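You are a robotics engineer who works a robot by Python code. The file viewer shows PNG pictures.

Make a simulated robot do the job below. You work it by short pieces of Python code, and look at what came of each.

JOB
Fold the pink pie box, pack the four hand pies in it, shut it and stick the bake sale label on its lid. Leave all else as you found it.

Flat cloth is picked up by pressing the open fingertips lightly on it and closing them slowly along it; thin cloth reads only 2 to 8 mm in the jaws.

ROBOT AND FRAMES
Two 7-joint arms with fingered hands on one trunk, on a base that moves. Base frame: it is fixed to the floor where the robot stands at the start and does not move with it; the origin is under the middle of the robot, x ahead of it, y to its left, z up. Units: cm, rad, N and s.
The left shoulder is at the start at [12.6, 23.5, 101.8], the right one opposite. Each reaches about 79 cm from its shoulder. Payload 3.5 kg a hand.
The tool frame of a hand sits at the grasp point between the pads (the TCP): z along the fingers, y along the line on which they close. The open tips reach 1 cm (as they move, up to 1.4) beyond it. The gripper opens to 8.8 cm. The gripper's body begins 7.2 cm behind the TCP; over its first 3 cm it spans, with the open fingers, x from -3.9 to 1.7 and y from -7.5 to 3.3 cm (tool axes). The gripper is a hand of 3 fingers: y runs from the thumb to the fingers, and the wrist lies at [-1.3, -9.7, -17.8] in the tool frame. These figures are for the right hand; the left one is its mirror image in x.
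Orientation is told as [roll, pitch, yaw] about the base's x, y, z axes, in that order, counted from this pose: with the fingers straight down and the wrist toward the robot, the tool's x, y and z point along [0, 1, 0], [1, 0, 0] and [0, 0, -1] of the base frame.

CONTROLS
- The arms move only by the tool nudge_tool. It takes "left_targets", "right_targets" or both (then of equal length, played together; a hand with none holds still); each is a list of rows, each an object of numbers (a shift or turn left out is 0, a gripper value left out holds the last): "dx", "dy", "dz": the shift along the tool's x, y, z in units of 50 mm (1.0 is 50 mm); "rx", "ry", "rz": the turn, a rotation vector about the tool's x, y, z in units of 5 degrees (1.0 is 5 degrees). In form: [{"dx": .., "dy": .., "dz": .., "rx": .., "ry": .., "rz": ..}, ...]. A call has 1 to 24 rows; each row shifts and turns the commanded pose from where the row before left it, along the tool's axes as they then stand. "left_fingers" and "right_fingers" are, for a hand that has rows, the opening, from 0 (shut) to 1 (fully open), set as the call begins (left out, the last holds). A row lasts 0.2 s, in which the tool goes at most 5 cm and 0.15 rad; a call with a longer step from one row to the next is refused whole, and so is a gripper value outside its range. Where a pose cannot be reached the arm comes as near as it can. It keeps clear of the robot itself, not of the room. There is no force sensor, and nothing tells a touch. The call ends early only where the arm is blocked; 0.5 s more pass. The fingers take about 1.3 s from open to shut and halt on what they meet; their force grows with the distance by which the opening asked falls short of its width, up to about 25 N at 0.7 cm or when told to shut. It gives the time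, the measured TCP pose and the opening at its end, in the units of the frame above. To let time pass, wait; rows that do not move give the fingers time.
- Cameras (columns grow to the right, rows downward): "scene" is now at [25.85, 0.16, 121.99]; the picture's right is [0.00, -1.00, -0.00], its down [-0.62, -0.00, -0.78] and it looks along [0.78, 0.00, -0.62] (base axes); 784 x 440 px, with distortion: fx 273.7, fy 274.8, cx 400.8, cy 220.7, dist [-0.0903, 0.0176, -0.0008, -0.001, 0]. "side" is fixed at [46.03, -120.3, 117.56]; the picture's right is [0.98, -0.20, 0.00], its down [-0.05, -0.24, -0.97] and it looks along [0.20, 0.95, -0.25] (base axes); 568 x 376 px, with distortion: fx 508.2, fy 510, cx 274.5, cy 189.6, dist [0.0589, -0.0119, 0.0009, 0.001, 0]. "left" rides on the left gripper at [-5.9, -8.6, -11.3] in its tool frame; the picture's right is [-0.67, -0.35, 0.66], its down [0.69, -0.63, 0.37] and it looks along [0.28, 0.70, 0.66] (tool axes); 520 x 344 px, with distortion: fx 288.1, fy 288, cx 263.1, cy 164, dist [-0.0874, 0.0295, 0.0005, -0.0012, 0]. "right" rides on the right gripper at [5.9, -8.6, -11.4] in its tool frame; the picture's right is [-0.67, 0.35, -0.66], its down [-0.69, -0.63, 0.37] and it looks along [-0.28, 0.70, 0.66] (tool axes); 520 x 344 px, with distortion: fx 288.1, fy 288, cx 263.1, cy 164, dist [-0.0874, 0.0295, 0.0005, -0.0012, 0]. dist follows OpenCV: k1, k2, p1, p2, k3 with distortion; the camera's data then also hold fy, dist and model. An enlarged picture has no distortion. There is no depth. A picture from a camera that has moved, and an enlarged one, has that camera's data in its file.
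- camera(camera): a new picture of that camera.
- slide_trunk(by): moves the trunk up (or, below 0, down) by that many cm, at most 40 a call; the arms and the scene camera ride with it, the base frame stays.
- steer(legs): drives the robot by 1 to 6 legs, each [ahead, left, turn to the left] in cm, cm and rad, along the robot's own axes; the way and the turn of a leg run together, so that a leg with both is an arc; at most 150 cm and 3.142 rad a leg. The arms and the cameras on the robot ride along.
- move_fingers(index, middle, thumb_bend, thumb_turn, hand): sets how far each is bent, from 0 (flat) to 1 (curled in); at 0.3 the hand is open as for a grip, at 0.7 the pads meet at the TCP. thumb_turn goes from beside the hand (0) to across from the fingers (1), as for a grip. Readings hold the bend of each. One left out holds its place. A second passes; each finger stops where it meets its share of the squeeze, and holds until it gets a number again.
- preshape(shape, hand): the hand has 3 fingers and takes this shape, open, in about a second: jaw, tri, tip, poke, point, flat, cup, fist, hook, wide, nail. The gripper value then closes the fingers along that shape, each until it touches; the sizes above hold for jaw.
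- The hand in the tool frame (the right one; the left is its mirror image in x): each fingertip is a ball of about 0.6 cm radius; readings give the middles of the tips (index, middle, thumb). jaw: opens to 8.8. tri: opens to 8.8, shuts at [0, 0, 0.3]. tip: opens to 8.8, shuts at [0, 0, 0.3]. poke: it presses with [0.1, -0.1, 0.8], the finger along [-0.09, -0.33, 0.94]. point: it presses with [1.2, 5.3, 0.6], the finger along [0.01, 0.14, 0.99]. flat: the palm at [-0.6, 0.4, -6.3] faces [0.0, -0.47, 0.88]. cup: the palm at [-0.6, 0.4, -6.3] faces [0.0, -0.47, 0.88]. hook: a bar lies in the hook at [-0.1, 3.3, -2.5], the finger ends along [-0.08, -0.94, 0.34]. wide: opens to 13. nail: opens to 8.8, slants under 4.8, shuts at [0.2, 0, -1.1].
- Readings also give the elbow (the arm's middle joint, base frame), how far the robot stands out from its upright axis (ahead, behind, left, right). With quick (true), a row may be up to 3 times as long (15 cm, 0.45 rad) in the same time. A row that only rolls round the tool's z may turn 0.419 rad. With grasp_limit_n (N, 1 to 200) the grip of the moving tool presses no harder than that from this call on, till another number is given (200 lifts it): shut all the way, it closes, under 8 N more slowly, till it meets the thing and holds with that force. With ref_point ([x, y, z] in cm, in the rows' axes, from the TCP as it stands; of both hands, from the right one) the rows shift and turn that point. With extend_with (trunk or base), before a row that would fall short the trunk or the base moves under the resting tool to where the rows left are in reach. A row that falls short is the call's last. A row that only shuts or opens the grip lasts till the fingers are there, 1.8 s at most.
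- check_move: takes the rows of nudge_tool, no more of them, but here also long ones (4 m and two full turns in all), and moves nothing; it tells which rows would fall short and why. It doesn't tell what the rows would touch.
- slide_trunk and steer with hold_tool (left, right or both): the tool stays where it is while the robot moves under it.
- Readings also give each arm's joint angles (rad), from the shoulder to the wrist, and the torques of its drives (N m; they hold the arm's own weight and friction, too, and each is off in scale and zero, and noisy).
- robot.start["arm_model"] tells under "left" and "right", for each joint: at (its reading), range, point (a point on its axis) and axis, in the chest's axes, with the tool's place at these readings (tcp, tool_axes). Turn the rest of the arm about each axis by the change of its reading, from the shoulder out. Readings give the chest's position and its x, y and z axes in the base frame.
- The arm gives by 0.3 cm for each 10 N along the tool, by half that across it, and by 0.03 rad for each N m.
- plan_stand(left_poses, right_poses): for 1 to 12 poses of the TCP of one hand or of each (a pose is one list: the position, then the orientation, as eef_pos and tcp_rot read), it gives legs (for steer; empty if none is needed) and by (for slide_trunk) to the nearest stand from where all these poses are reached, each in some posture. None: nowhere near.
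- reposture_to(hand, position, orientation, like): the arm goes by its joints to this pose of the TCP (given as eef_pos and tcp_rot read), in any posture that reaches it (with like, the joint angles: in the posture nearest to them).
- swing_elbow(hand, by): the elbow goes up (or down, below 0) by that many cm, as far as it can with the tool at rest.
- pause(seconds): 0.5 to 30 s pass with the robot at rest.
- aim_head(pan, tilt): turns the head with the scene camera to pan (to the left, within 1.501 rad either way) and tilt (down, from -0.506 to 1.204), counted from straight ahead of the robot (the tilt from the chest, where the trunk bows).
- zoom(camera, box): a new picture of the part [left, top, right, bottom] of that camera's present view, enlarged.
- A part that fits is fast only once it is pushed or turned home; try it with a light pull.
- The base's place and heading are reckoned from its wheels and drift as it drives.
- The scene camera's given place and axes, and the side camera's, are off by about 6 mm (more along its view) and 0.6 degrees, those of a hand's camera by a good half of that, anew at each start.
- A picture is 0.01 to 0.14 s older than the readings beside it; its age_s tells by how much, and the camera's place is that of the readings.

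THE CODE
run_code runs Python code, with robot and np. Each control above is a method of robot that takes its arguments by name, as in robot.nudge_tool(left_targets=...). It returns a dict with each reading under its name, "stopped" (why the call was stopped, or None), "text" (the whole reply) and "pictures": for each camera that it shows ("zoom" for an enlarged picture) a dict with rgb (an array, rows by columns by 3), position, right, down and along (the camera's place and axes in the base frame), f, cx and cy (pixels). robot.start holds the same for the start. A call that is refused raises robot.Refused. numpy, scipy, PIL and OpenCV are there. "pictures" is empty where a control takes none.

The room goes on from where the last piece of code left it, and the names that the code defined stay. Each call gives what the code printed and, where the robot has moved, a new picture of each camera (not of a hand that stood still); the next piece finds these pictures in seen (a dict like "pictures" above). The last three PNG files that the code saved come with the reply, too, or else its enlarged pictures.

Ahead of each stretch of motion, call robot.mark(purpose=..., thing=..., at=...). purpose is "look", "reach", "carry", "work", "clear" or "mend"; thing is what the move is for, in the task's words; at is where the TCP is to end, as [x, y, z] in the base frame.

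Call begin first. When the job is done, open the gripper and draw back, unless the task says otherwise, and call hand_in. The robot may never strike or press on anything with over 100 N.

Request:
begin()

```text
The code runs in /workdir/runs/start0.
time: 0.0
left_eef_pos: [47.39, 30.01, 105.13]
left_tcp_rot: [0.0, 0.004, 0.001]
left_width: 8.77
left_shape: jaw
left_bend: [0.3, 0.3, 0.3, 0.97]
left_fingertips: [[-0.57, 4.93, 0.19], [0.93, 4.97, 0.3], [0.09, -4.96, 0.17]]
left_joint angles: [1.459, 1.728, -0.421, 2.129, 2.26, -1.936, 1.503]
left_joint torques: [6.08, 5.5, 4.77, -2.77, -0.26, -0.02, 0.09]
left_elbow: [21.47, 51.09, 110.27]
right_eef_pos: [40.28, -4.06, 105.81]
right_tcp_rot: [0.0, 0.004, -0.001]
right_width: 8.74
right_shape: jaw
right_bend: [0.3, 0.3, 0.3, 0.97]
right_fingertips: [[0.51, 4.9, 0.29], [-0.87, 4.99, 0.24], [0.0, -4.97, 0.14]]
right_joint angles: [2.532, 1.03, -1.293, 2.192, -2.07, 1.986, -2.07]
right_joint torques: [5.84, 1.39, 3.97, -3.84, -0.29, -0.15, -0.03]
right_elbow: [32.56, -34.24, 123.16]
trunk travel left (down, up): [-10.8, 34.6]
robot x, y, heading: [0.07, 0.1, 0.004]
stands out: [53.8, 24.0, 58.0, 39.9]
chest position: [6.74, 0.11, 101.84]
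chest axes: [[0.9498, -0.0003, -0.313], [0.0, 1.0, -0.001], [0.313, 0.0009, 0.9498]]
head pan, tilt: [0.005, 0.351]
at 0 s; pictures: scene, right, left, side
```

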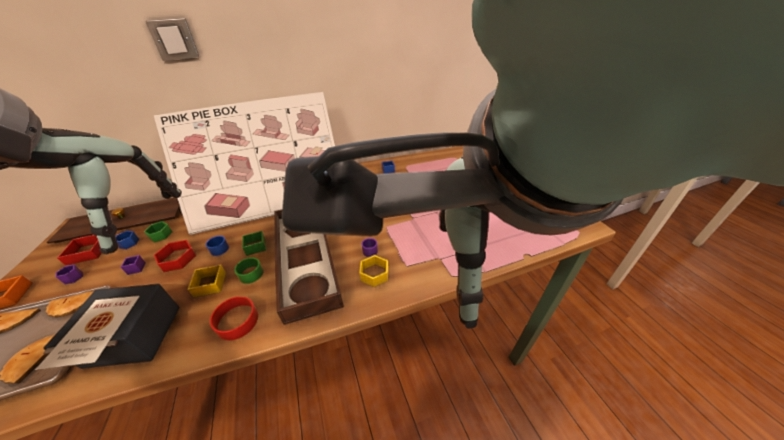

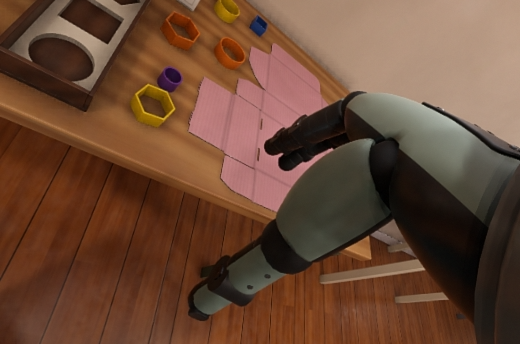

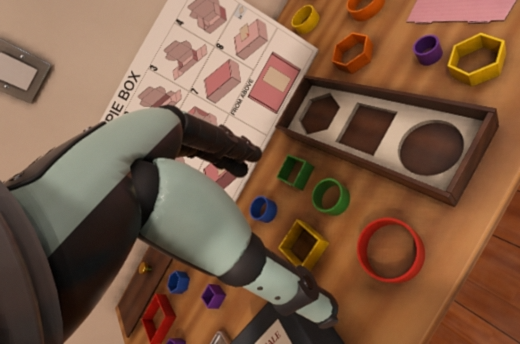

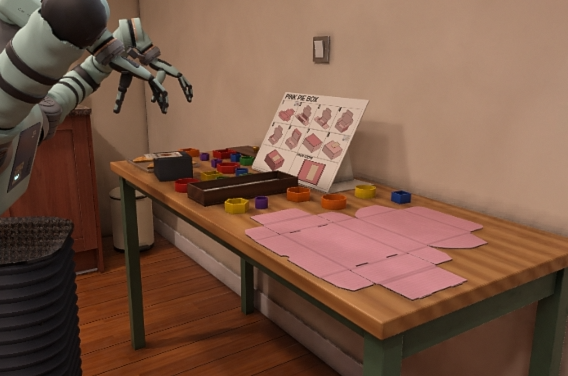

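```python
from PIL import Image
import cv2
def save(p,name):
    Image.fromarray(p['rgb']).save(name)
print(robot.start.keys())
print(robot.start['arm_model'])
r=robot.zoom(camera='scene',box=[145,85,345,240]); save(r['pictures']['zoom'],'a.png'); print(r['text'])
r=robot.zoom(camera='side',box=[230,170,510,330]); save(r['pictures']['zoom'],'b.png')
r=robot.zoom(camera='side',box=[245,85,380,195]); save(r['pictures']['zoom'],'c.png')
print({k:v for k,v in r['pictures']['zoom'].items() if k!='rgb'}, r['pictures']['zoom']['rgb'].shape)
```

```text
dict_keys(['stopped', 'text', 'time', 'left_eef_pos', 'left_tcp_rot', 'left_width', 'left_shape', 'left_bend', 'left_fingertips', 'left_joint angles', 'left_joint torques', 'left_elbow', 'right_eef_pos', 'right_tcp_rot', 'right_width', 'right_shape', 'right_bend', 'right_fingertips', 'right_joint angles', 'right_joint torques', 'right_elbow', 'trunk travel left (down, up)', 'robot x, y, heading', 'stands out', 'chest position', 'chest axes', 'head pan, tilt', 'pictures', 'arm_model'])
{'left': {'at': [1.45875, 1.72857, -0.42062, 2.12895, 2.25985, -1.9354, 1.50238], 'range': [[-1.15192, 2.96706], [-0.40143, 2.56563], [-2.56563, 2.56563], [0.03491, 2.51327], [-2.86234, 2.86234], [-2.86234, 2.86234], [-3.00197, 3.00197]], 'point': [[3.58, 17.2, 0.05], [5.55, 23.42, 1.75], [6.81, 32.0, 4.27], [11.19, 51.13, 12.48], [15.51, 45.97, 19.32], [22.33, 31.07, 29.77], [26.86, 31.07, 26.64]], 'axis': [[0.0014, -0.9551, -0.2964], [0.1083, -0.2945, 0.9495], [-0.1394, -0.9502, -0.2788], [0.8543, 0.0269, -0.519], [-0.3508, 0.7667, -0.5377], [-0.9022, -0.06, -0.4272], [-0.8232, -0.001, 0.5677]], 'slides': [False, False, False, False, False, False, False], 'tcp': [37.14, 29.82, 15.95], 'tool_axes': [[-0.0011, 1.0, 0.0002], [0.9488, 0.001, 0.3158],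 [0.3158, 0.0005, -0.9488]]}, 'right': {'at': [2.53177, 1.02974, -1.29294, 2.19178, -2.06926, 1.98688, -2.07048], 'range': [[-1.15192, 2.96706], [-0.40143, 2.56563], [-2.56563, 2.56563], [0.03491, 2.51327], [-2.86234, 2.86234], [-2.86234, 2.86234], [-3.00197, 3.00197]], 'point': [[3.59, -17.4, 0.01], [4.72, -23.07, 3.47], [8.55, -27.2, 10.54], [17.89, -34.27, 28.3], [17.91, -24.83, 30.0], [15.34, -5.65, 28.14], [19.87, -5.64, 25.02]], 'axis': [[-0.0008, -0.9556, 0.2946], [0.8218, -0.1685, -0.5442], [0.4241, -0.457, 0.7819], [-0.8947, -0.0775, 0.44], [-0.1325, 0.9866, -0.0957], [-0.0203, 0.4161, -0.9091], [0.8232, 0.0018, -0.5678]], 'slides': [False, False, False, False, False, False, False], 'tcp': [30.15, -4.35, 14.33], 'tool_axes': [[-0.0013, 1.0, 0.0013], [0.9489, 0.0008, 0.3157], [0.3157, 0.0016, -0.9489]]}}
2.63 times; it has an f, cx and cy of its own
{'position': array([  46.03, -120.3 ,  117.56]), 'right': array([ 0.9791, -0.2035,  0.    ]), 'down': array([-0.0508, -0.2442, -0.9684]), 'along': array([ 0.1971,  0.9481, -0.2494]), 'f': 1749.3, 'cx': 153.7, 'cy': 357.9, 'age_s': 0.045} (377, 568, 3)
at 0 s; pictures: a.png, b.png, c.png
```

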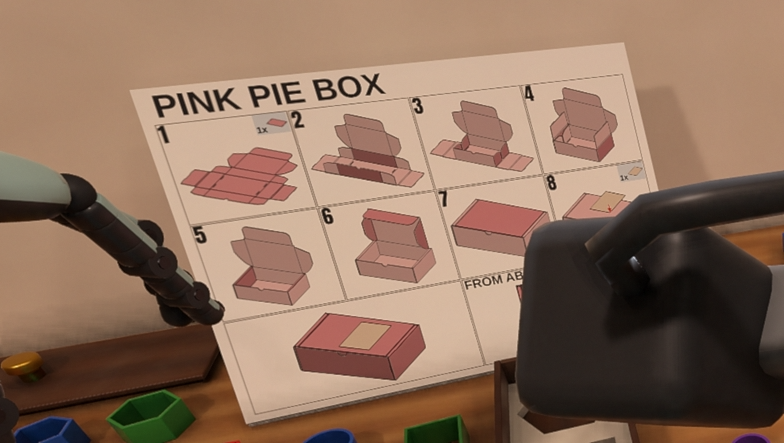

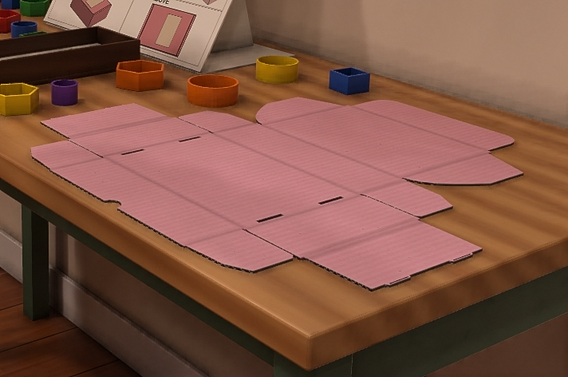

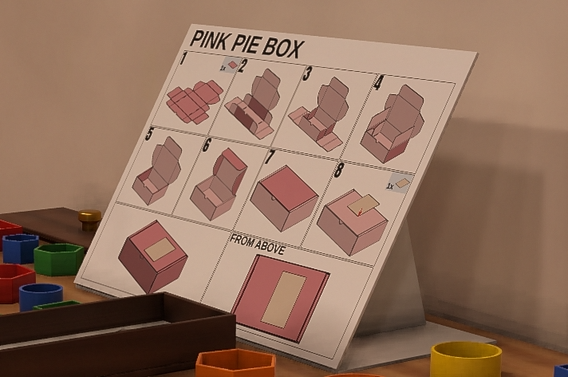

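```python
def Z(cam,box,name=None):
    r=robot.zoom(camera=cam,box=box); p=r['pictures']['zoom']
    if name: save(p,name)
    return p
Z('scene',[160,110,255,165],'a.png')
Z('scene',[240,100,335,155],'b.png')
Z('scene',[165,148,275,208],'c.png')
```

```text
at 0 s; pictures: a.png, b.png, c.png
```

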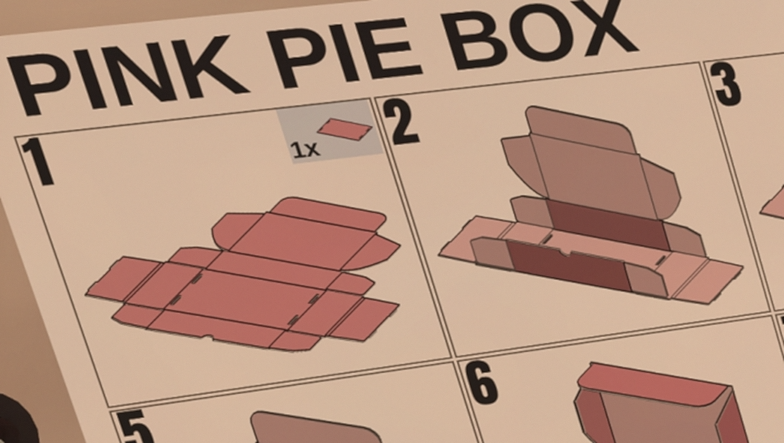

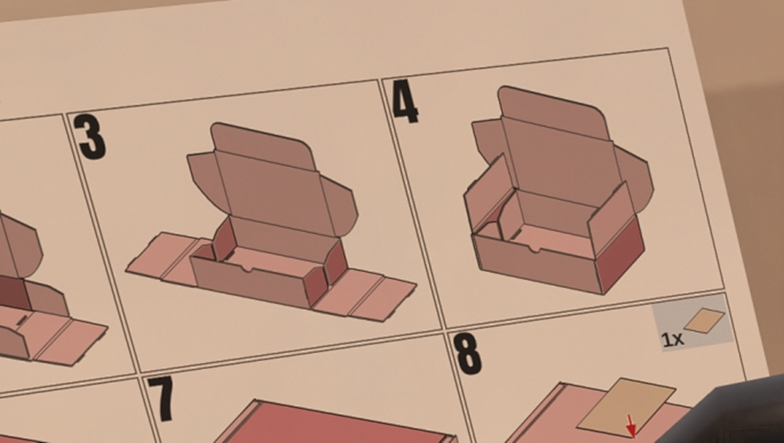

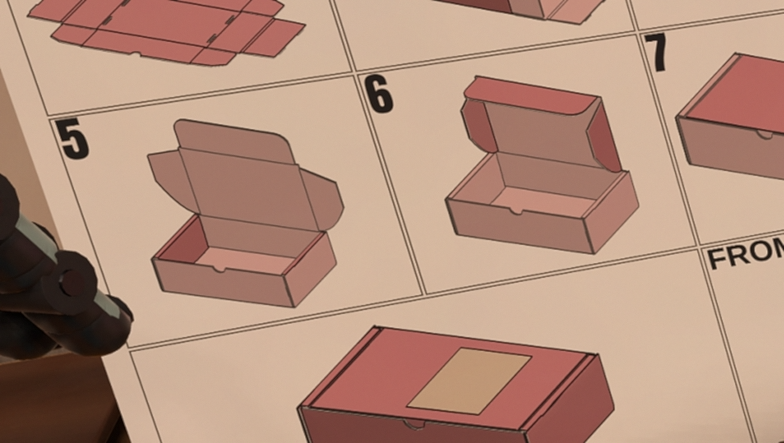

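```python
Z('left',[200,0,350,150],'a.png')
Z('scene',[0,260,200,420],'b.png')
Z('side',[120,135,260,215],'c.png')
```

```text
at 0 s; pictures: a.png, b.png, c.png
```

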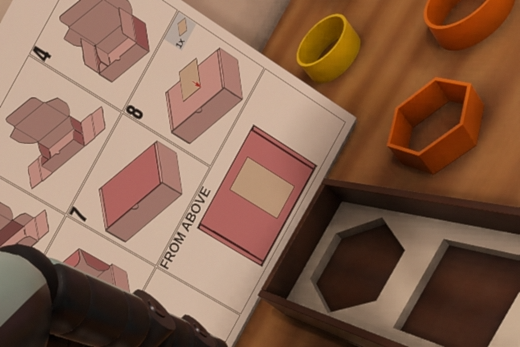

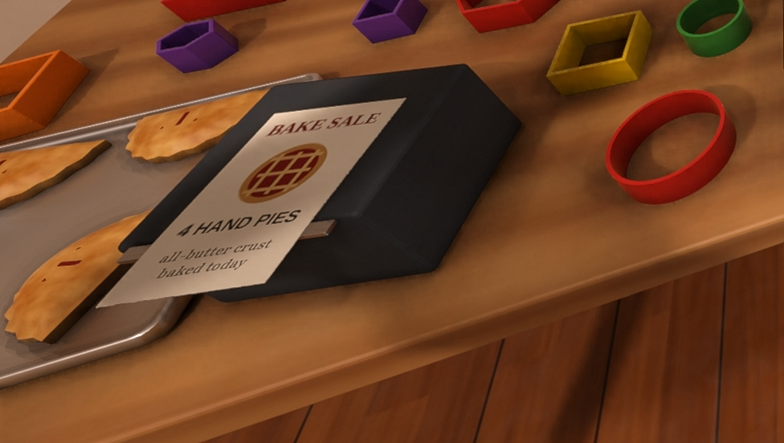

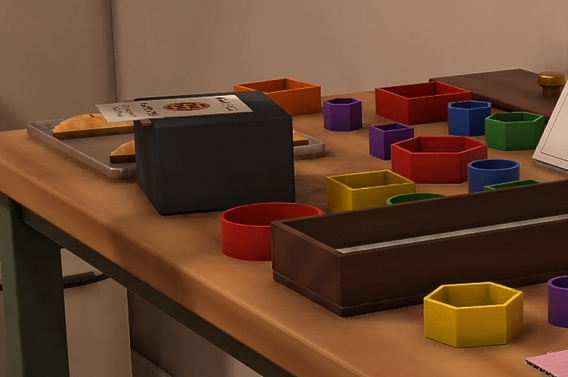

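```python
def ray(p,u,v):
    f=p['f']; fy=p.get('fy',f)
    if 'dist' in p and p['dist'] is not None:
        K=np.array([[f,0,p['cx']],[0,fy,p['cy']],[0,0,1.]])
        x,y=cv2.undistortPoints(np.array([[[u,v]]],float),K,np.array(p['dist'],float))[0,0]
    else:
        x=(u-p['cx'])/f; y=(v-p['cy'])/fy
    d=np.array(p['along'])+x*np.array(p['right'])+y*np.array(p['down'])
    return np.array(p['position'],float), d/np.linalg.norm(d)
def onz(p,u,v,z):
    o,d=ray(p,u,v); return o+d*(z-o[2])/d[2]
def tri(*obs):
    A=np.zeros((3,3));b=np.zeros(3); rs=[]
    for p,u,v in obs:
        o,d=ray(p,u,v); M=np.eye(3)-np.outer(d,d); A+=M;b+=M@o; rs.append((o,M))
    x=np.linalg.solve(A,b)
    return x,[round(float(np.linalg.norm(M@(x-o))),2) for o,M in rs]
def proj(p,X):
    X=np.atleast_2d(np.array(X,float))-np.array(p['position'])
    c=np.stack([X@np.array(p['right']),X@np.array(p['down']),X@np.array(p['along'])],1)
    f=p['f']; fy=p.get('fy',f)
    K=np.array([[f,0,p['cx']],[0,fy,p['cy']],[0,0,1.]])
    d=np.array(p['dist'],float) if p.get('dist') is not None else np.zeros(5)
    return cv2.projectPoints(c,np.zeros(3),np.zeros(3),K,d)[0][:,0]
np.set_printoptions(precision=2,suppress=True,linewidth=160)
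S0=robot.start['pictures']
print({k:{a:b for a,b in v.items() if a!='rgb'} for k,v in S0.items()})
def big(p,name,s=2,grid=False):
    im=cv2.resize(p['rgb'],None,fx=s,fy=s,interpolation=cv2.INTER_CUBIC)
    Image.fromarray(im).save(name)
pa=Z('right',[170,30,380,230]); big(pa,'a.png')
pb=Z('side',[235,195,375,300]); big(pb,'b.png')
pc=Z('side',[350,195,500,305]); big(pc,'c.png')
print(pa['rgb'].shape,pb['rgb'].shape,pc['rgb'].shape)
```

```text
{'scene': {'position': array([ 25.85,   0.16, 121.99]), 'right': array([ 0., -1., -0.]), 'down': array([-0.62, -0.  , -0.78]), 'along': array([ 0.78,  0.  , -0.62]), 'f': 273.7, 'cx': 400.8, 'cy': 220.7, 'fy': 274.8, 'dist': array([-0.09,  0.02, -0.  , -0.  ,  0.  ]), 'model': 'radial', 'age_s': 0.052}, 'right': {'position': array([ 31.66,   1.68, 117.21]), 'right': array([ 0.35, -0.67,  0.66]), 'down': array([-0.63, -0.69, -0.37]), 'along': array([ 0.69, -0.28, -0.66]), 'f': 288.1, 'cx': 263.1, 'cy': 164.0, 'fy': 288.0, 'dist': array([-0.09,  0.03,  0.  , -0.  ,  0.  ]), 'model': 'radial', 'age_s': 0.04}, 'left': {'position': array([ 38.91,  24.12, 116.45]), 'right': array([-0.35, -0.67, -0.65]), 'down': array([-0.63,  0.68, -0.37]), 'along': array([ 0.69,  0.28, -0.66]), 'f': 288.1, 'cx': 263.1, 'cy': 164.0, 'fy': 288.0, 'dist': array([-0.09,  0.03,  0.  , -0.  ,  0.  ]), 'model': 'radial', 'age_s': 0.023}, 'side': {'position': array([  46.03, -120.3 ,  117.56]), 'right': array([ 0.98, -0.2 ,  0.  ]), 'down': array([-0.05, -0.24, -0.97]), 'along': array([ 0.2 ,  0.95, -0.25]), 'f': 508.2, 'cx': 274.5, 'cy': 189.6, 'fy': 510.0, 'dist': array([ 0.06, -0.01,  0.  ,  0.  ,  0.  ]), 'model': 'radial', 'age_s': 0.045}}
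(347, 520, 3) (377, 568, 3) (377, 568, 3)
at 0 s; pictures: a.png, b.png, c.png
```

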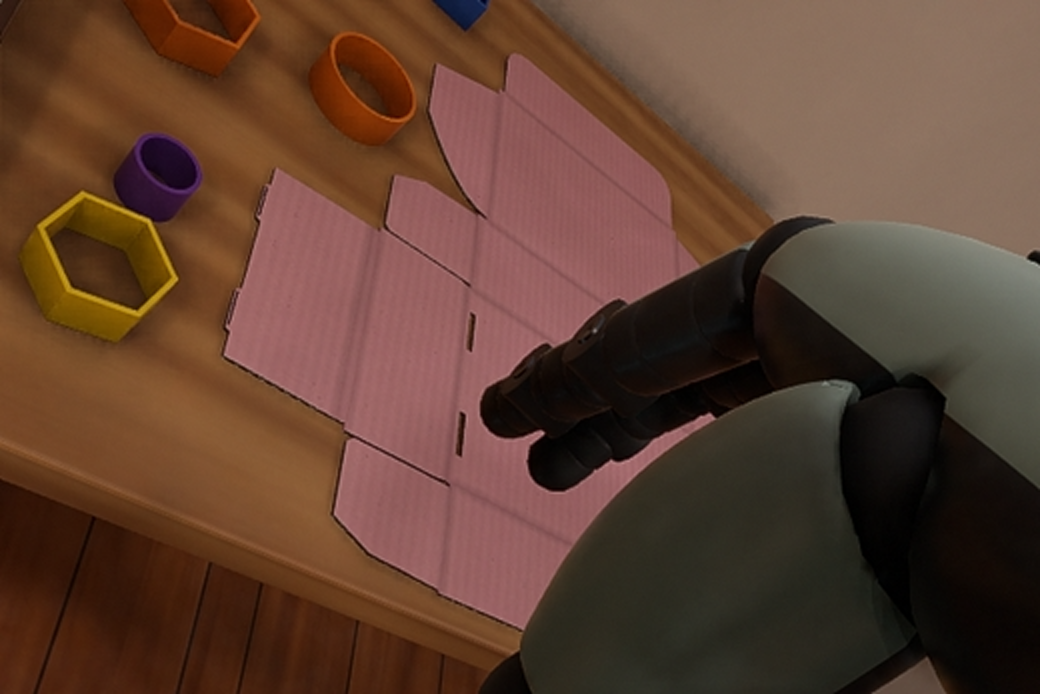

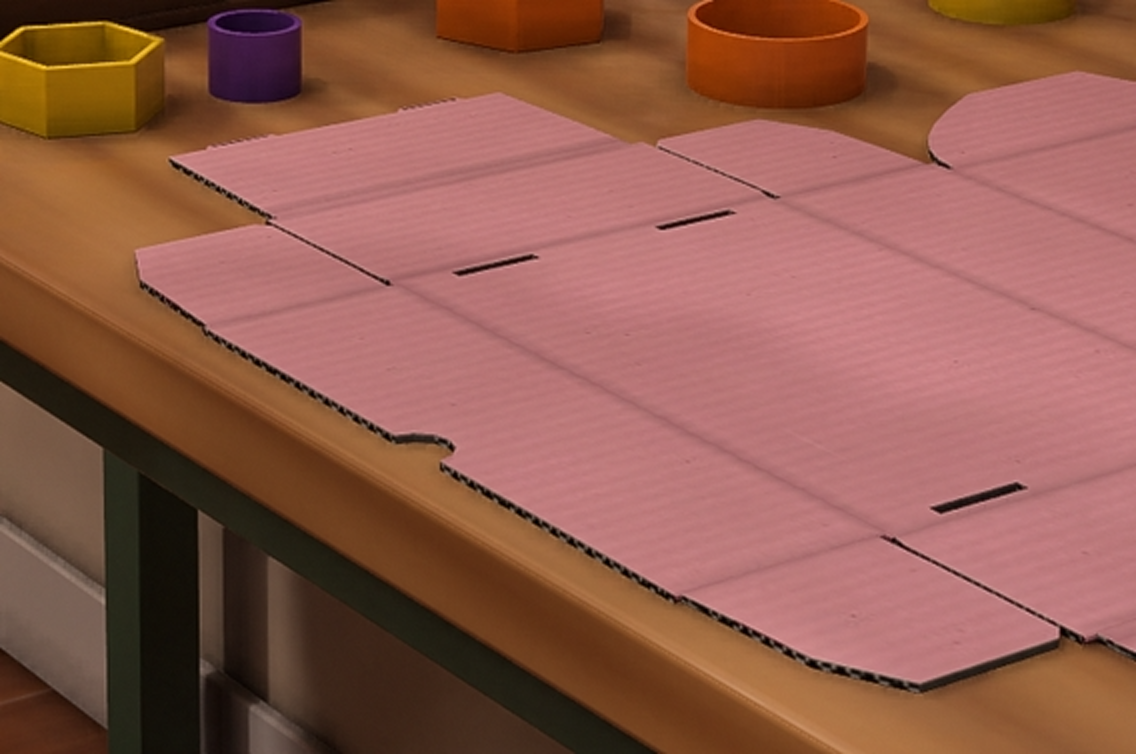

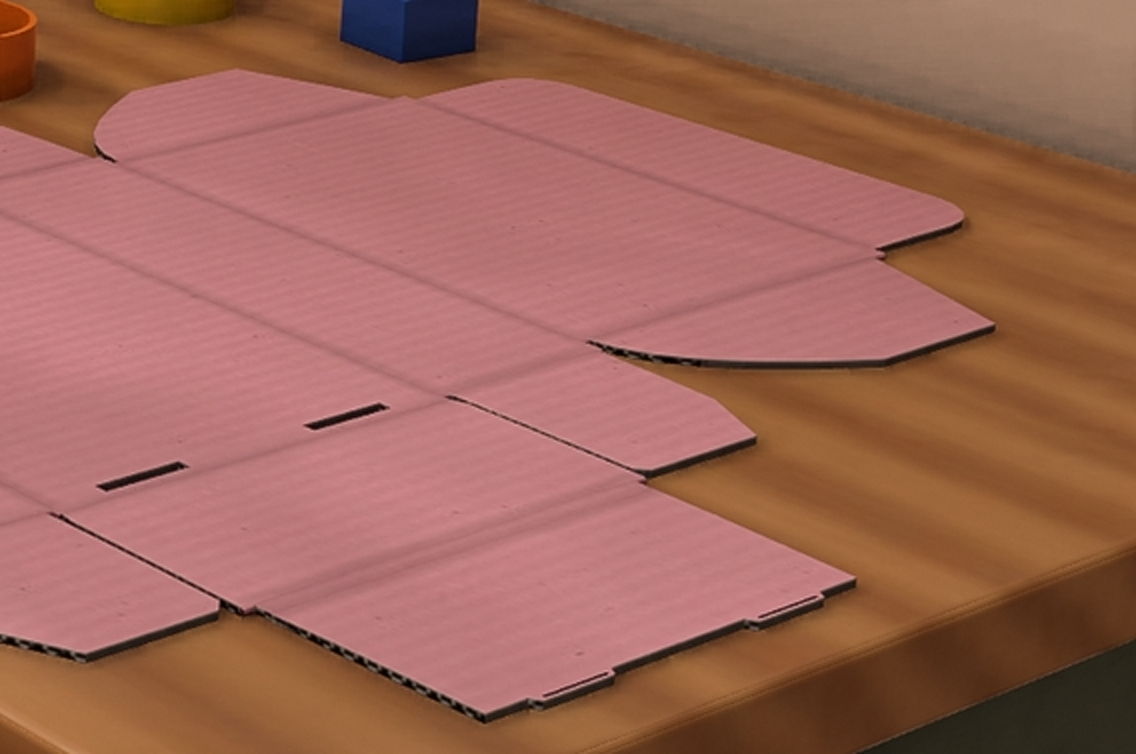

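```python
def q(p,u,v,s=2): return (p,(u+0.5)/s-0.5,(v+0.5)/s-0.5)
pairs={'innerL_front':((223,355),(170,158)),'innerL_back':((276,168),(498,93)),
'baseFL':((449,484),(389,283)),'baseBL':((470,285),(778,196)),'lidBL':((486,216),(950,166)),
'slotF1':((460,456),(455,273)),'slotB2':((472,313),(733,211)),'earFL':((333,514),(136,250)),'earBL':((395,175),(759,120)),'dustL':((436,64),(1077,71))}
for k,(a,b) in pairs.items():
    print(k,*tri(q(pa,*a),q(pb,*b)))
```

```text
innerL_front [64.58  0.27 78.98] [0.2, 0.2]
innerL_back [77.59  5.41 78.99] [0.26, 0.26]
baseFL [ 69.36 -13.76  78.95] [0.13, 0.13]
baseBL [83.98 -7.99 78.89] [0.24, 0.24]
lidBL [90.86 -6.03 78.9 ] [0.23, 0.23]
slotF1 [ 71.57 -13.45  79.01] [0.13, 0.13]
slotB2 [82.04 -9.18 78.9 ] [0.21, 0.21]
earFL [62.01 -9.06 78.96] [0.16, 0.16]
earBL [86.01  0.38 78.92] [0.26, 0.26]
dustL [99.56  3.82 78.86] [0.38, 0.38]
at 0 s; pictures: none, as the robot has not moved
```

```python
zt=78.95
B={'innerL_front':(170,158),'innerL_back':(498,93),'baseFL':(389,283),'baseBL':(778,196),'lidBL':(950,166),'slotLF1':(455,273),'slotLF2':(537,256),'slotLB1':(657,228),'slotLB2':(733,211),
'earFL_a':(136,250),'earFL_b':(139,280),'earFL_c':(266,224),'frontL':(205,326),'notchL':(393,437),'notchR':(441,462),'frontR':(680,596),'earFR_a':(815,661),'earFR_b':(920,684),'earFR_c':(1059,628),'baseFR':(886,537),'slotRF1':(933,508),'slotRF2':(1025,485),'outerL_F':(272,219),'outerL_B':(645,143),'earBL_a':(657,143),'earBL_b':(759,120),'earBL_c':(832,130),'dustL':(1077,71)}
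C={'baseFR':(53,514),'baseBR':(448,396),'lidBR':(590,342),'lidFR':(885,253),'lidFL':(410,97),'dustR_a':(995,324),'dustR_b':(885,359),'dustR_c':(705,360),'tuckR':(962,211),'tuckR0':(877,247),'tuckL':(520,78),'earBR_a':(755,435),'earBR_b':(650,470),'earBR_c':(713,397),'innerR_B':(856,579),'innerR_F':(485,713),'outerR_F':(246,609),'innerR_F0':(260,607),'outerR_B':(645,480),'tabRB1':(752,622),'tabRB2':(823,596),'tabRF1':(535,702),'tabRF2':(614,673),'slotRB1':(306,426),'slotRB2':(387,405),'dustL':(237,69),'dustL_b':(132,90),'lidBL':(115,161)}
P={}
for k,v in B.items(): P['b_'+k]=onz(*q(pb,*v),zt)
for k,v in C.items(): P['c_'+k]=onz(*q(pc,*v),zt)
c=(P['b_baseFL']+P['b_baseBL']+P['c_baseFR']+P['c_baseBR'])/4
e=(P['b_baseFL']-P['c_baseFR'])+(P['b_baseBL']-P['c_baseBR']); e/=np.linalg.norm(e)
ang=np.arctan2(-e[0],e[1]); print(c,np.degrees(ang))
U=np.array([np.cos(ang),np.sin(ang),0]);V=e
for k,v in P.items(): print(k,v[:2],np.array([(v-c)@U,(v-c)@V]))
ps=S0['side']
for nm,uv in {'tFL':(111,163),'tFR':(383,322),'tBR':(566,246),'tF2':(240,238)}.items():
    v=onz(ps,*uv,78.6); print(nm,v,np.array([(v-c)@U,(v-c)@V]))
```

```text
[ 81.07 -21.61  78.95] 20.761140576807694
b_innerL_front [64.81  0.8 ] [-7.26 26.71]
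b_innerL_back [77.95  6.22] [ 6.95 27.12]
b_baseFL [ 69.51 -13.51] [-7.94 11.67]
b_baseBL [84.25 -7.6 ] [ 7.94 11.97]
b_lidBL [91.14 -5.62] [15.09 11.38]
b_slotLF1 [ 71.76 -13.01] [-5.66 11.34]
b_slotLF2 [ 74.72 -11.94] [-2.51 11.29]
b_slotLB1 [ 79.29 -10.02] [ 2.45 11.46]
b_slotLB2 [82.28 -8.83] [ 5.66 11.52]
b_earFL_a [62.18 -8.73] [-13.09  18.73]
b_earFL_b [ 61.85 -11.63] [-14.44  16.14]
b_earFL_c [66.78 -7.  ] [-8.19 18.73]
b_frontL [ 63.19 -16.2 ] [-14.8  11.4]
b_notchL [ 66.85 -26.16] [-14.91   0.78]
b_notchR [ 67.75 -28.23] [-14.8   -1.47]
b_frontR [ 71.64 -38.09] [-14.66 -12.07]
b_earFR_a [ 73.75 -42.39] [-14.21 -16.84]
b_earFR_b [ 75.8  -44.11] [-12.9  -19.17]
b_earFR_c [ 80.27 -41.82] [ -7.91 -18.62]
b_baseFR [ 78.   -35.62] [ -7.84 -12.02]
b_slotRF1 [ 79.89 -34.04] [ -5.51 -11.21]
b_slotRF2 [ 82.9  -33.05] [ -2.34 -11.35]
b_outerL_F [67.07 -6.53] [-7.75 19.07]
b_outerL_B [81.54 -0.88] [ 7.79 19.21]
b_earBL_a [81.95 -0.97] [ 8.14 18.98]
b_earBL_b [86.35  0.97] [12.94 19.24]
b_earBL_c [88.53 -0.74] [14.37 16.87]
b_dustL [100.08   4.61] [27.07 17.77]
c_baseFR [ 77.98 -35.63] [ -7.86 -12.02]
c_baseBR [ 92.54 -29.68] [  7.86 -11.62]
c_lidBR [ 98.92 -26.35] [ 15.01 -10.76]
c_lidFR [112.69 -20.61] [ 29.92 -10.28]
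c_lidFL [105.13  -0.4 ] [30.01 11.3 ]
c_dustR_a [112.23 -27.48] [ 27.06 -16.53]
c_dustR_b [107.08 -29.55] [ 21.5  -16.65]
c_dustR_c [101.61 -28.51] [ 16.77 -13.74]
c_tuckR [117.82 -17.16] [35.94 -8.86]
c_tuckR0 [112.77 -20.  ] [30.21 -9.74]
c_tuckL [110.5    1.15] [35.58 10.85]
c_earBR_a [ 99.89 -34.35] [ 13.08 -18.59]
c_earBR_b [ 95.59 -36.12] [  8.43 -18.72]
c_earBR_c [100.25 -31.37] [ 14.48 -15.93]
c_innerR_B [ 97.18 -43.97] [  7.14 -26.62]
c_innerR_F [ 84.1  -49.13] [ -6.93 -26.81]
c_outerR_F [ 80.76 -42.44] [ -7.67 -19.37]
c_innerR_F0 [ 81.16 -42.4 ] [ -7.28 -19.48]
c_outerR_B [ 95.09 -36.76] [  7.74 -19.13]
c_tabRB1 [ 93.12 -45.8 ] [  2.69 -26.89]
c_tabRB2 [ 95.75 -44.75] [  5.53 -26.85]
c_tabRF1 [ 85.55 -48.84] [ -5.46 -27.05]
c_tabRF2 [ 88.22 -47.77] [ -2.59 -27.  ]
c_slotRB1 [ 87.41 -31.05] [  2.58 -11.07]
c_slotRB2 [ 90.44 -29.99] [  5.79 -11.16]
c_dustL [100.12   4.6 ] [27.1  17.75]
c_dustL_b [94.99  2.68] [21.62 17.78]
c_lidBL [91.09 -5.77] [14.98 11.26]
tFL [23.78 80.49 78.6 ] [-17.38 115.77]
tFR [ 76.6  -54.54  78.6 ] [-15.85 -29.21]
tBR [127.68 -31.5   78.6 ] [ 40.07 -25.78]
tF2 [ 60.4  -13.11  78.6 ] [-16.32  15.27]
at 0 s; pictures: none, as the robot has not moved
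```

```python
Z('scene',[430,240,530,340],'a.png')
Z('side',[90,10,210,125],'b.png')
Z('left',[160,90,290,190],'c.png')
print([m for m in dir(robot) if not m.startswith('_')])
```

```text
['Refused', 'start']
at 0 s; pictures: a.png, b.png, c.png
```

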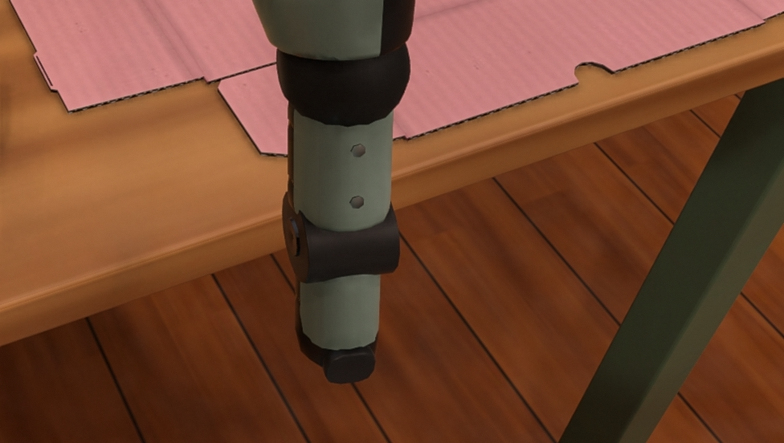

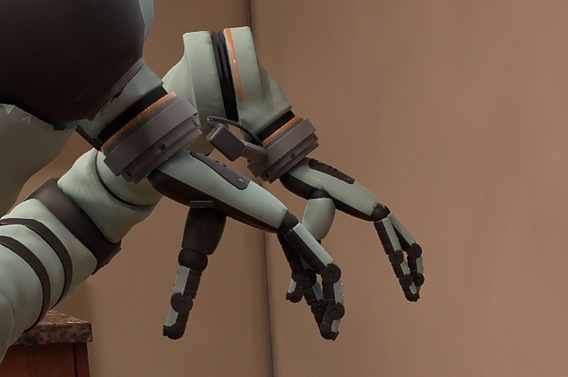

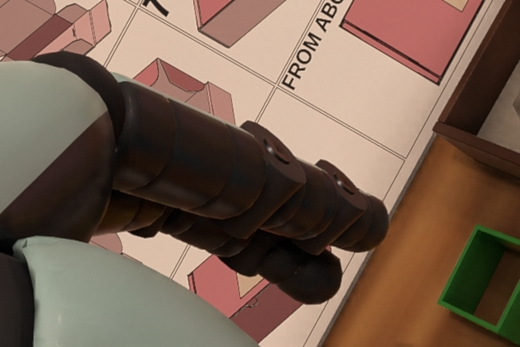

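```python
p1=Z('side',[105,70,200,125]); big(p1,'a.png')
p2=Z('right',[165,250,265,330]); big(p2,'b.png')
p3=Z('scene',[70,150,200,265]); big(p3,'c.png',1.5)
```

```text
at 0 s; pictures: a.png, b.png, c.png
```

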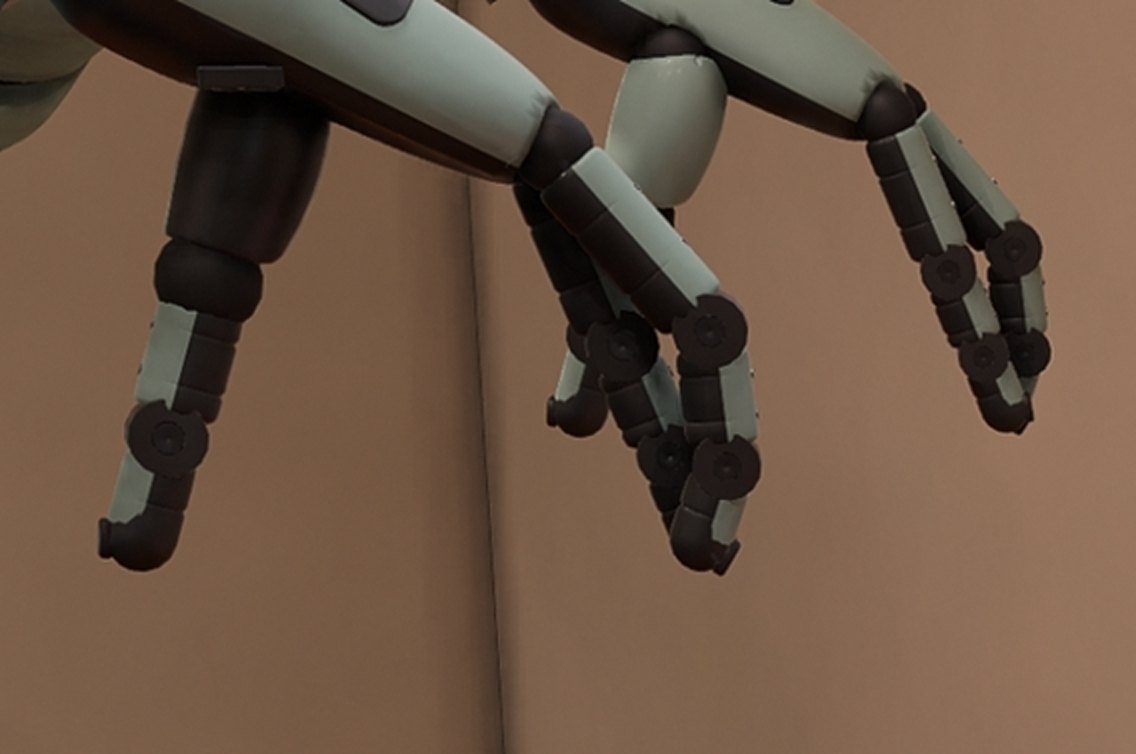

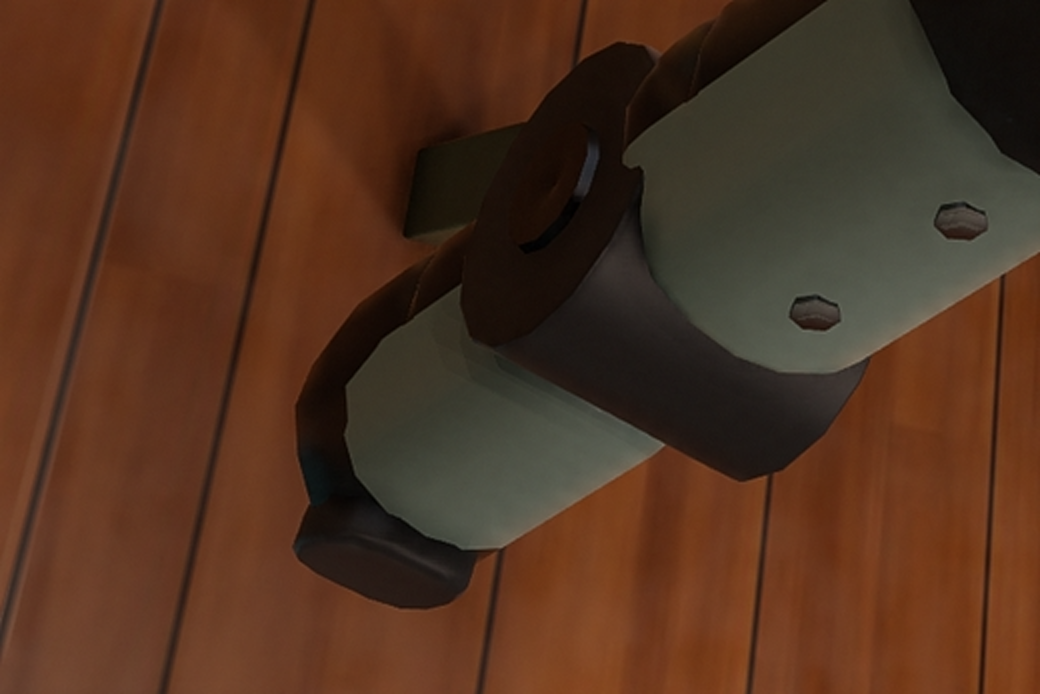

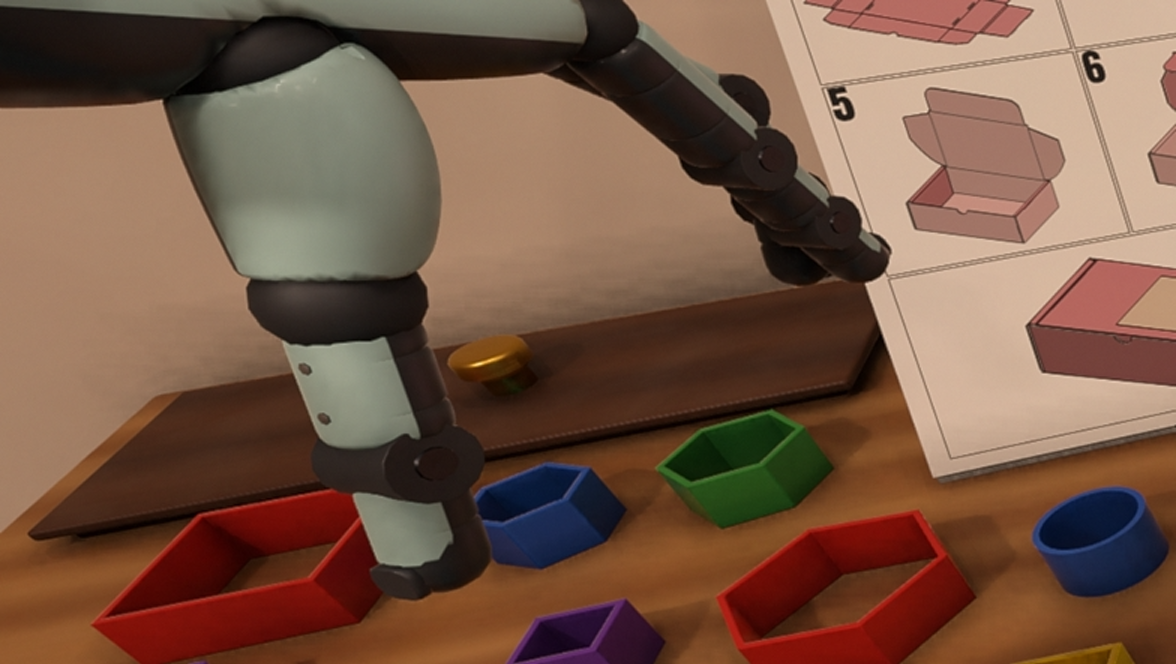

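```python
from scipy.spatial.transform import Rotation as Rot, Slerp
from scipy.optimize import least_squares
R0=np.array([[0,1,0],[1,0,0],[0,0,-1.]]).T
def rpy2R(r): return Rot.from_euler('xyz',r).as_matrix()@R0
def R2rpy(R): return Rot.from_matrix(R@R0.T).as_euler('xyz')
AM=robot.start['arm_model']
def fk(h,qq,full=False):
    m=AM[h]; R=np.eye(3); t=np.zeros(3); pts=[];axs=[]
    for i in range(7):
        a=np.array(m['axis'][i]);a=a/np.linalg.norm(a); p=np.array(m['point'][i])
        pts.append(R@p+t); axs.append(R@a)
        Ri=Rot.from_rotvec(a*(qq[i]-m['at'][i])).as_matrix()
        t=t+R@(p-Ri@p); R=R@Ri
    P=R@np.array(m['tcp'])+t; RR=R@np.array(m['tool_axes']).T
    return (P,RR,np.array(pts),np.array(axs)) if full else (P,RR)
st=robot.start
cp=np.array(st['chest position']); cR=np.array(st['chest axes']).T
for h in ['left','right']:
    P_,R_,pts,axs=fk(h,st[h+'_joint angles'],True); print(cp+cR@P_, st[h+'_eef_pos']); print((pts-P_)@R_); print(axs@R_)
# hand joints from side picture
Pr=np.array(st['right_eef_pos']); Rr=rpy2R(st['right_tcp_rot'])
def onplane(p,u,v,P0,n):
    o,d=ray(p,u,v); return o+d*((P0-o)@n)/(d@n)
for nm,(u,v,x) in {'th_tip':(145,538,0),'th_ip':(167,437,0),'th_mcp':(208,278,0),'th_cmc':(265,95,0),'m_tip':(699,543,-0.9),'m_dip':(726,466,-1.1),'m_pip':(711,331,-1.3),'m_mcp':(558,143,-1.5),'i_dip':(662,455,.6),'i_pip':(620,347,.8),'i_mcp':(535,170,1)}.items():
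    X=onplane(*q(p1,u,v),Pr+Rr[:,0]*x,Rr[:,0]); print(nm,(X-Pr)@Rr)
pd=Z('side',[330,240,568,376]); big(pd,'a.png')
pe=Z('side',[0,0,220,146]); big(pe,'b.png')
pf=Z('scene',[490,180,650,290]); big(pf,'c.png',1.5)
```

```text
[ 47.01  29.92 105.32] [47.39, 30.01, 105.13]
[[-12.58 -36.87   4.48]
 [ -6.36 -34.46   3.5 ]
 [  2.22 -32.46   1.51]
 [ 21.34 -25.68  -4.89]
 [ 16.18 -19.43 -10.02]
 [  1.27  -9.69 -17.79]
 [  1.26  -6.38 -13.39]]
[[-0.96 -0.09  0.28]
 [-0.29  0.4  -0.87]
 [-0.95 -0.22  0.22]
 [ 0.03  0.65  0.76]
 [ 0.77 -0.5   0.4 ]
 [-0.06 -0.99  0.12]
 [ 0.   -0.6  -0.8 ]]
[ 39.88  -4.23 106.03] [40.28, -4.06, 105.81]
[[-13.04 -29.76   5.15]
 [-18.7  -27.6    2.21]
 [-22.83 -21.73  -3.29]
 [-29.89  -7.26 -17.19]
 [-20.44  -6.69 -18.78]
 [ -1.26  -9.69 -17.78]
 [ -1.26  -6.38 -13.39]]
[[-0.96  0.09 -0.28]
 [-0.17  0.61  0.78]
 [-0.46  0.65 -0.61]
 [-0.08 -0.71 -0.7 ]
 [ 0.99 -0.15  0.05]
 [ 0.41 -0.31  0.86]
 [-0.    0.6   0.8 ]]
th_tip [-0.   -4.96 -0.55]
th_ip [-0.   -4.45 -2.36]
th_mcp [-0.   -3.55 -5.17]
th_cmc [-0.   -2.35 -8.37]
m_tip [-0.9   4.84 -0.39]
m_dip [-1.1   5.39 -1.8 ]
m_pip [-1.3   5.25 -4.23]
m_mcp [-1.5   2.74 -7.57]
i_dip [ 0.6   4.24 -1.87]
i_pip [ 0.8   3.59 -3.82]
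i_mcp [ 1.    2.24 -7.  ]
at 0 s; pictures: a.png, b.png, c.png
```

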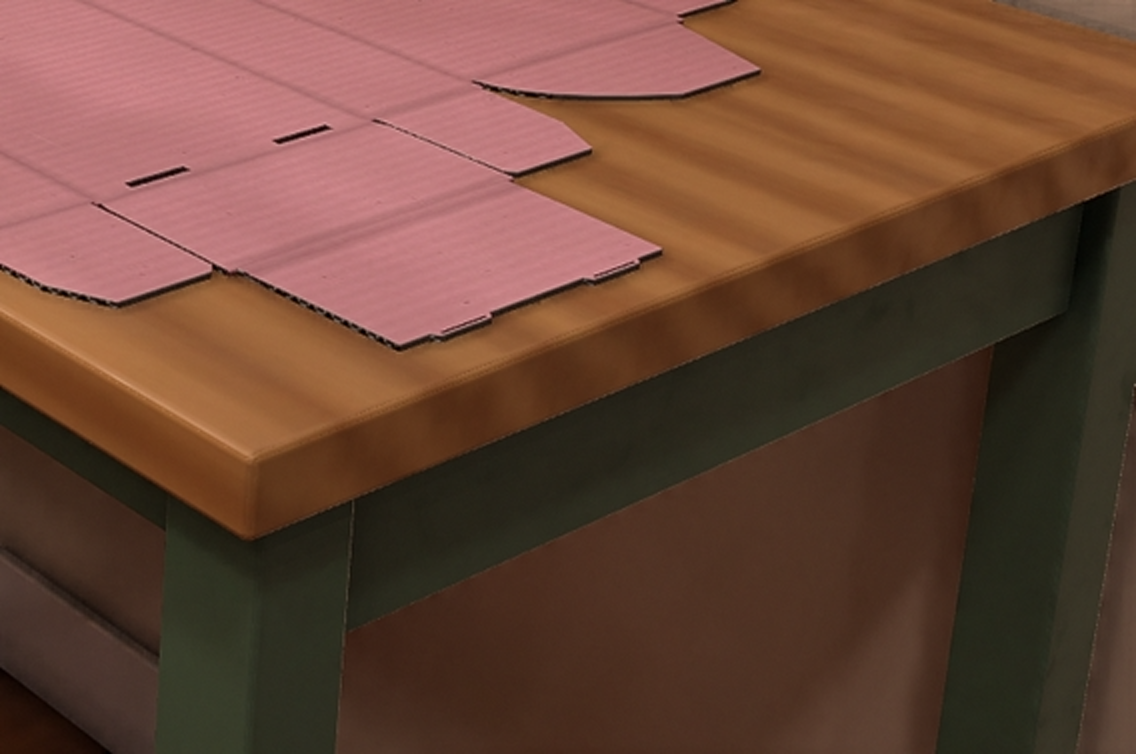

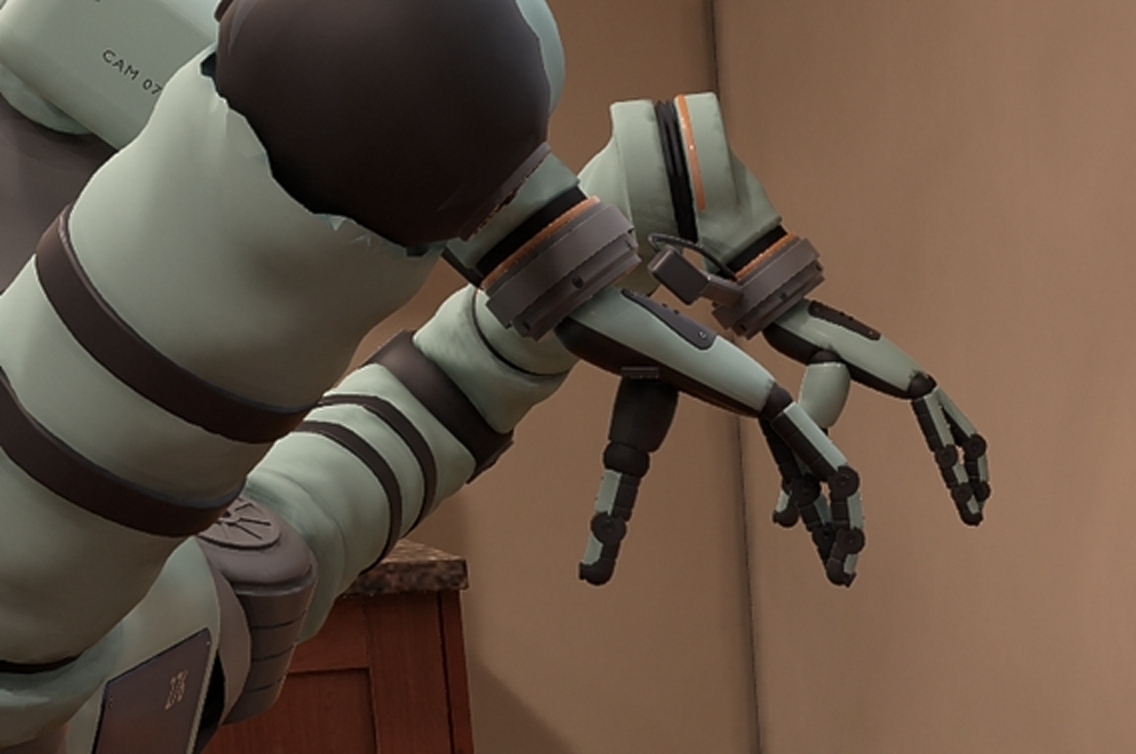

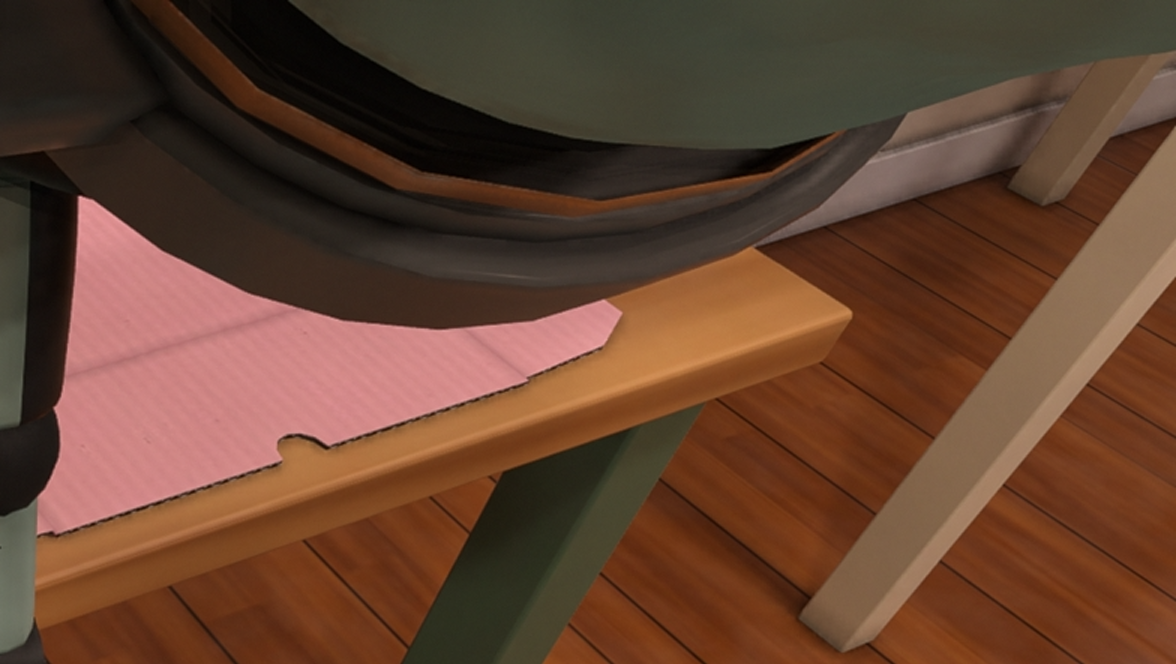

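```python
def T(v): return np.array([(v-c)@U,(v-c)@V,v[2]])
for nm,uv in {'corner':(251,458),'r1':(700,283),'r2':(1130,117),'f1':(10,330)}.items():
    print(nm,T(onz(*q(pd,*uv),78.5)))
for nm,uv in {'corner':(851,313),'r':(752,249),'f1':(45,580),'f2':(500,432),'notchL':(281,462),'notchR':(329,445),'earb':(621,313)}.items():
    print(nm,T(onz(*q(pf,*uv,1.5),78.5)))
for nm,uv in {'wleg':(840,645),'wleg2':(1040,203)}.items():
    X=onz(*q(pf,*uv,1.5),0); print(nm,X,T(X))
sc=S0['scene']
X=onz(sc,516,362,0); print('leg',X,T(X))
for nm,uv in {'yhex':(374,278),'purple':(369,250),'disp_fr':(151,361),'disp_br':(179,311),'pie1':(68,305),'pie3':(25,357),'pie2':(12,320),'tray':(55,378),'redring':(234,325),'edge':(100,396)}.items():
    X=onz(sc,*uv,78.5); print(nm,X,T(X))
print(T(np.zeros(3)))
```

```text
corner [-16.1  -29.17  78.5 ]
r1 [  6.72 -28.61  78.5 ]
r2 [ 36.36 -27.97  78.5 ]
f1 [-16.87 -18.08  78.5 ]
corner [-16.17 -29.28  78.5 ]
r [-11.44 -29.34  78.5 ]
f1 [-16.38  11.75  78.5 ]
f2 [-16.39  -9.37  78.5 ]
notchL [-14.66  -0.14  78.5 ]
notchR [-14.58  -2.53  78.5 ]
earb [-12.68 -19.97  78.5 ]
wleg [ 118.47 -121.11    0.  ] [  -0.29 -106.3     0.  ]
wleg2 [ 189.89 -193.28    0.  ] [  40.9 -199.1    0. ]
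leg [ 79.07 -51.06   0.  ] [-12.31 -26.83   0.  ]
yhex [62.15  5.79 78.5 ] [-7.98 32.32 78.5 ]
purple [70.24  7.56 78.5 ] [ 0.21 31.11 78.5 ]
disp_fr [43.64 41.25 78.5 ] [-12.72  72.04  78.5 ]
disp_br [53.19 42.31 78.5 ] [-3.41 69.64 78.5 ]
pie1 [53.44 66.74 78.5 ] [ 5.48 92.4  78.5 ]
pie3 [43.49 63.66 78.5 ] [-4.91 93.05 78.5 ]
pie2 [50.08 74.17 78.5 ] [  4.97 100.55  78.5 ]
tray [40.39 55.11 78.5 ] [-10.84  86.16  78.5 ]
redring [50.85 30.04 78.5 ] [-9.95 59.   78.5 ]
edge [38.15 45.53 78.5 ] [-16.34  77.99  78.5 ]
[-68.15  48.94   0.  ]
at 0 s; pictures: none, as the robot has not moved
```

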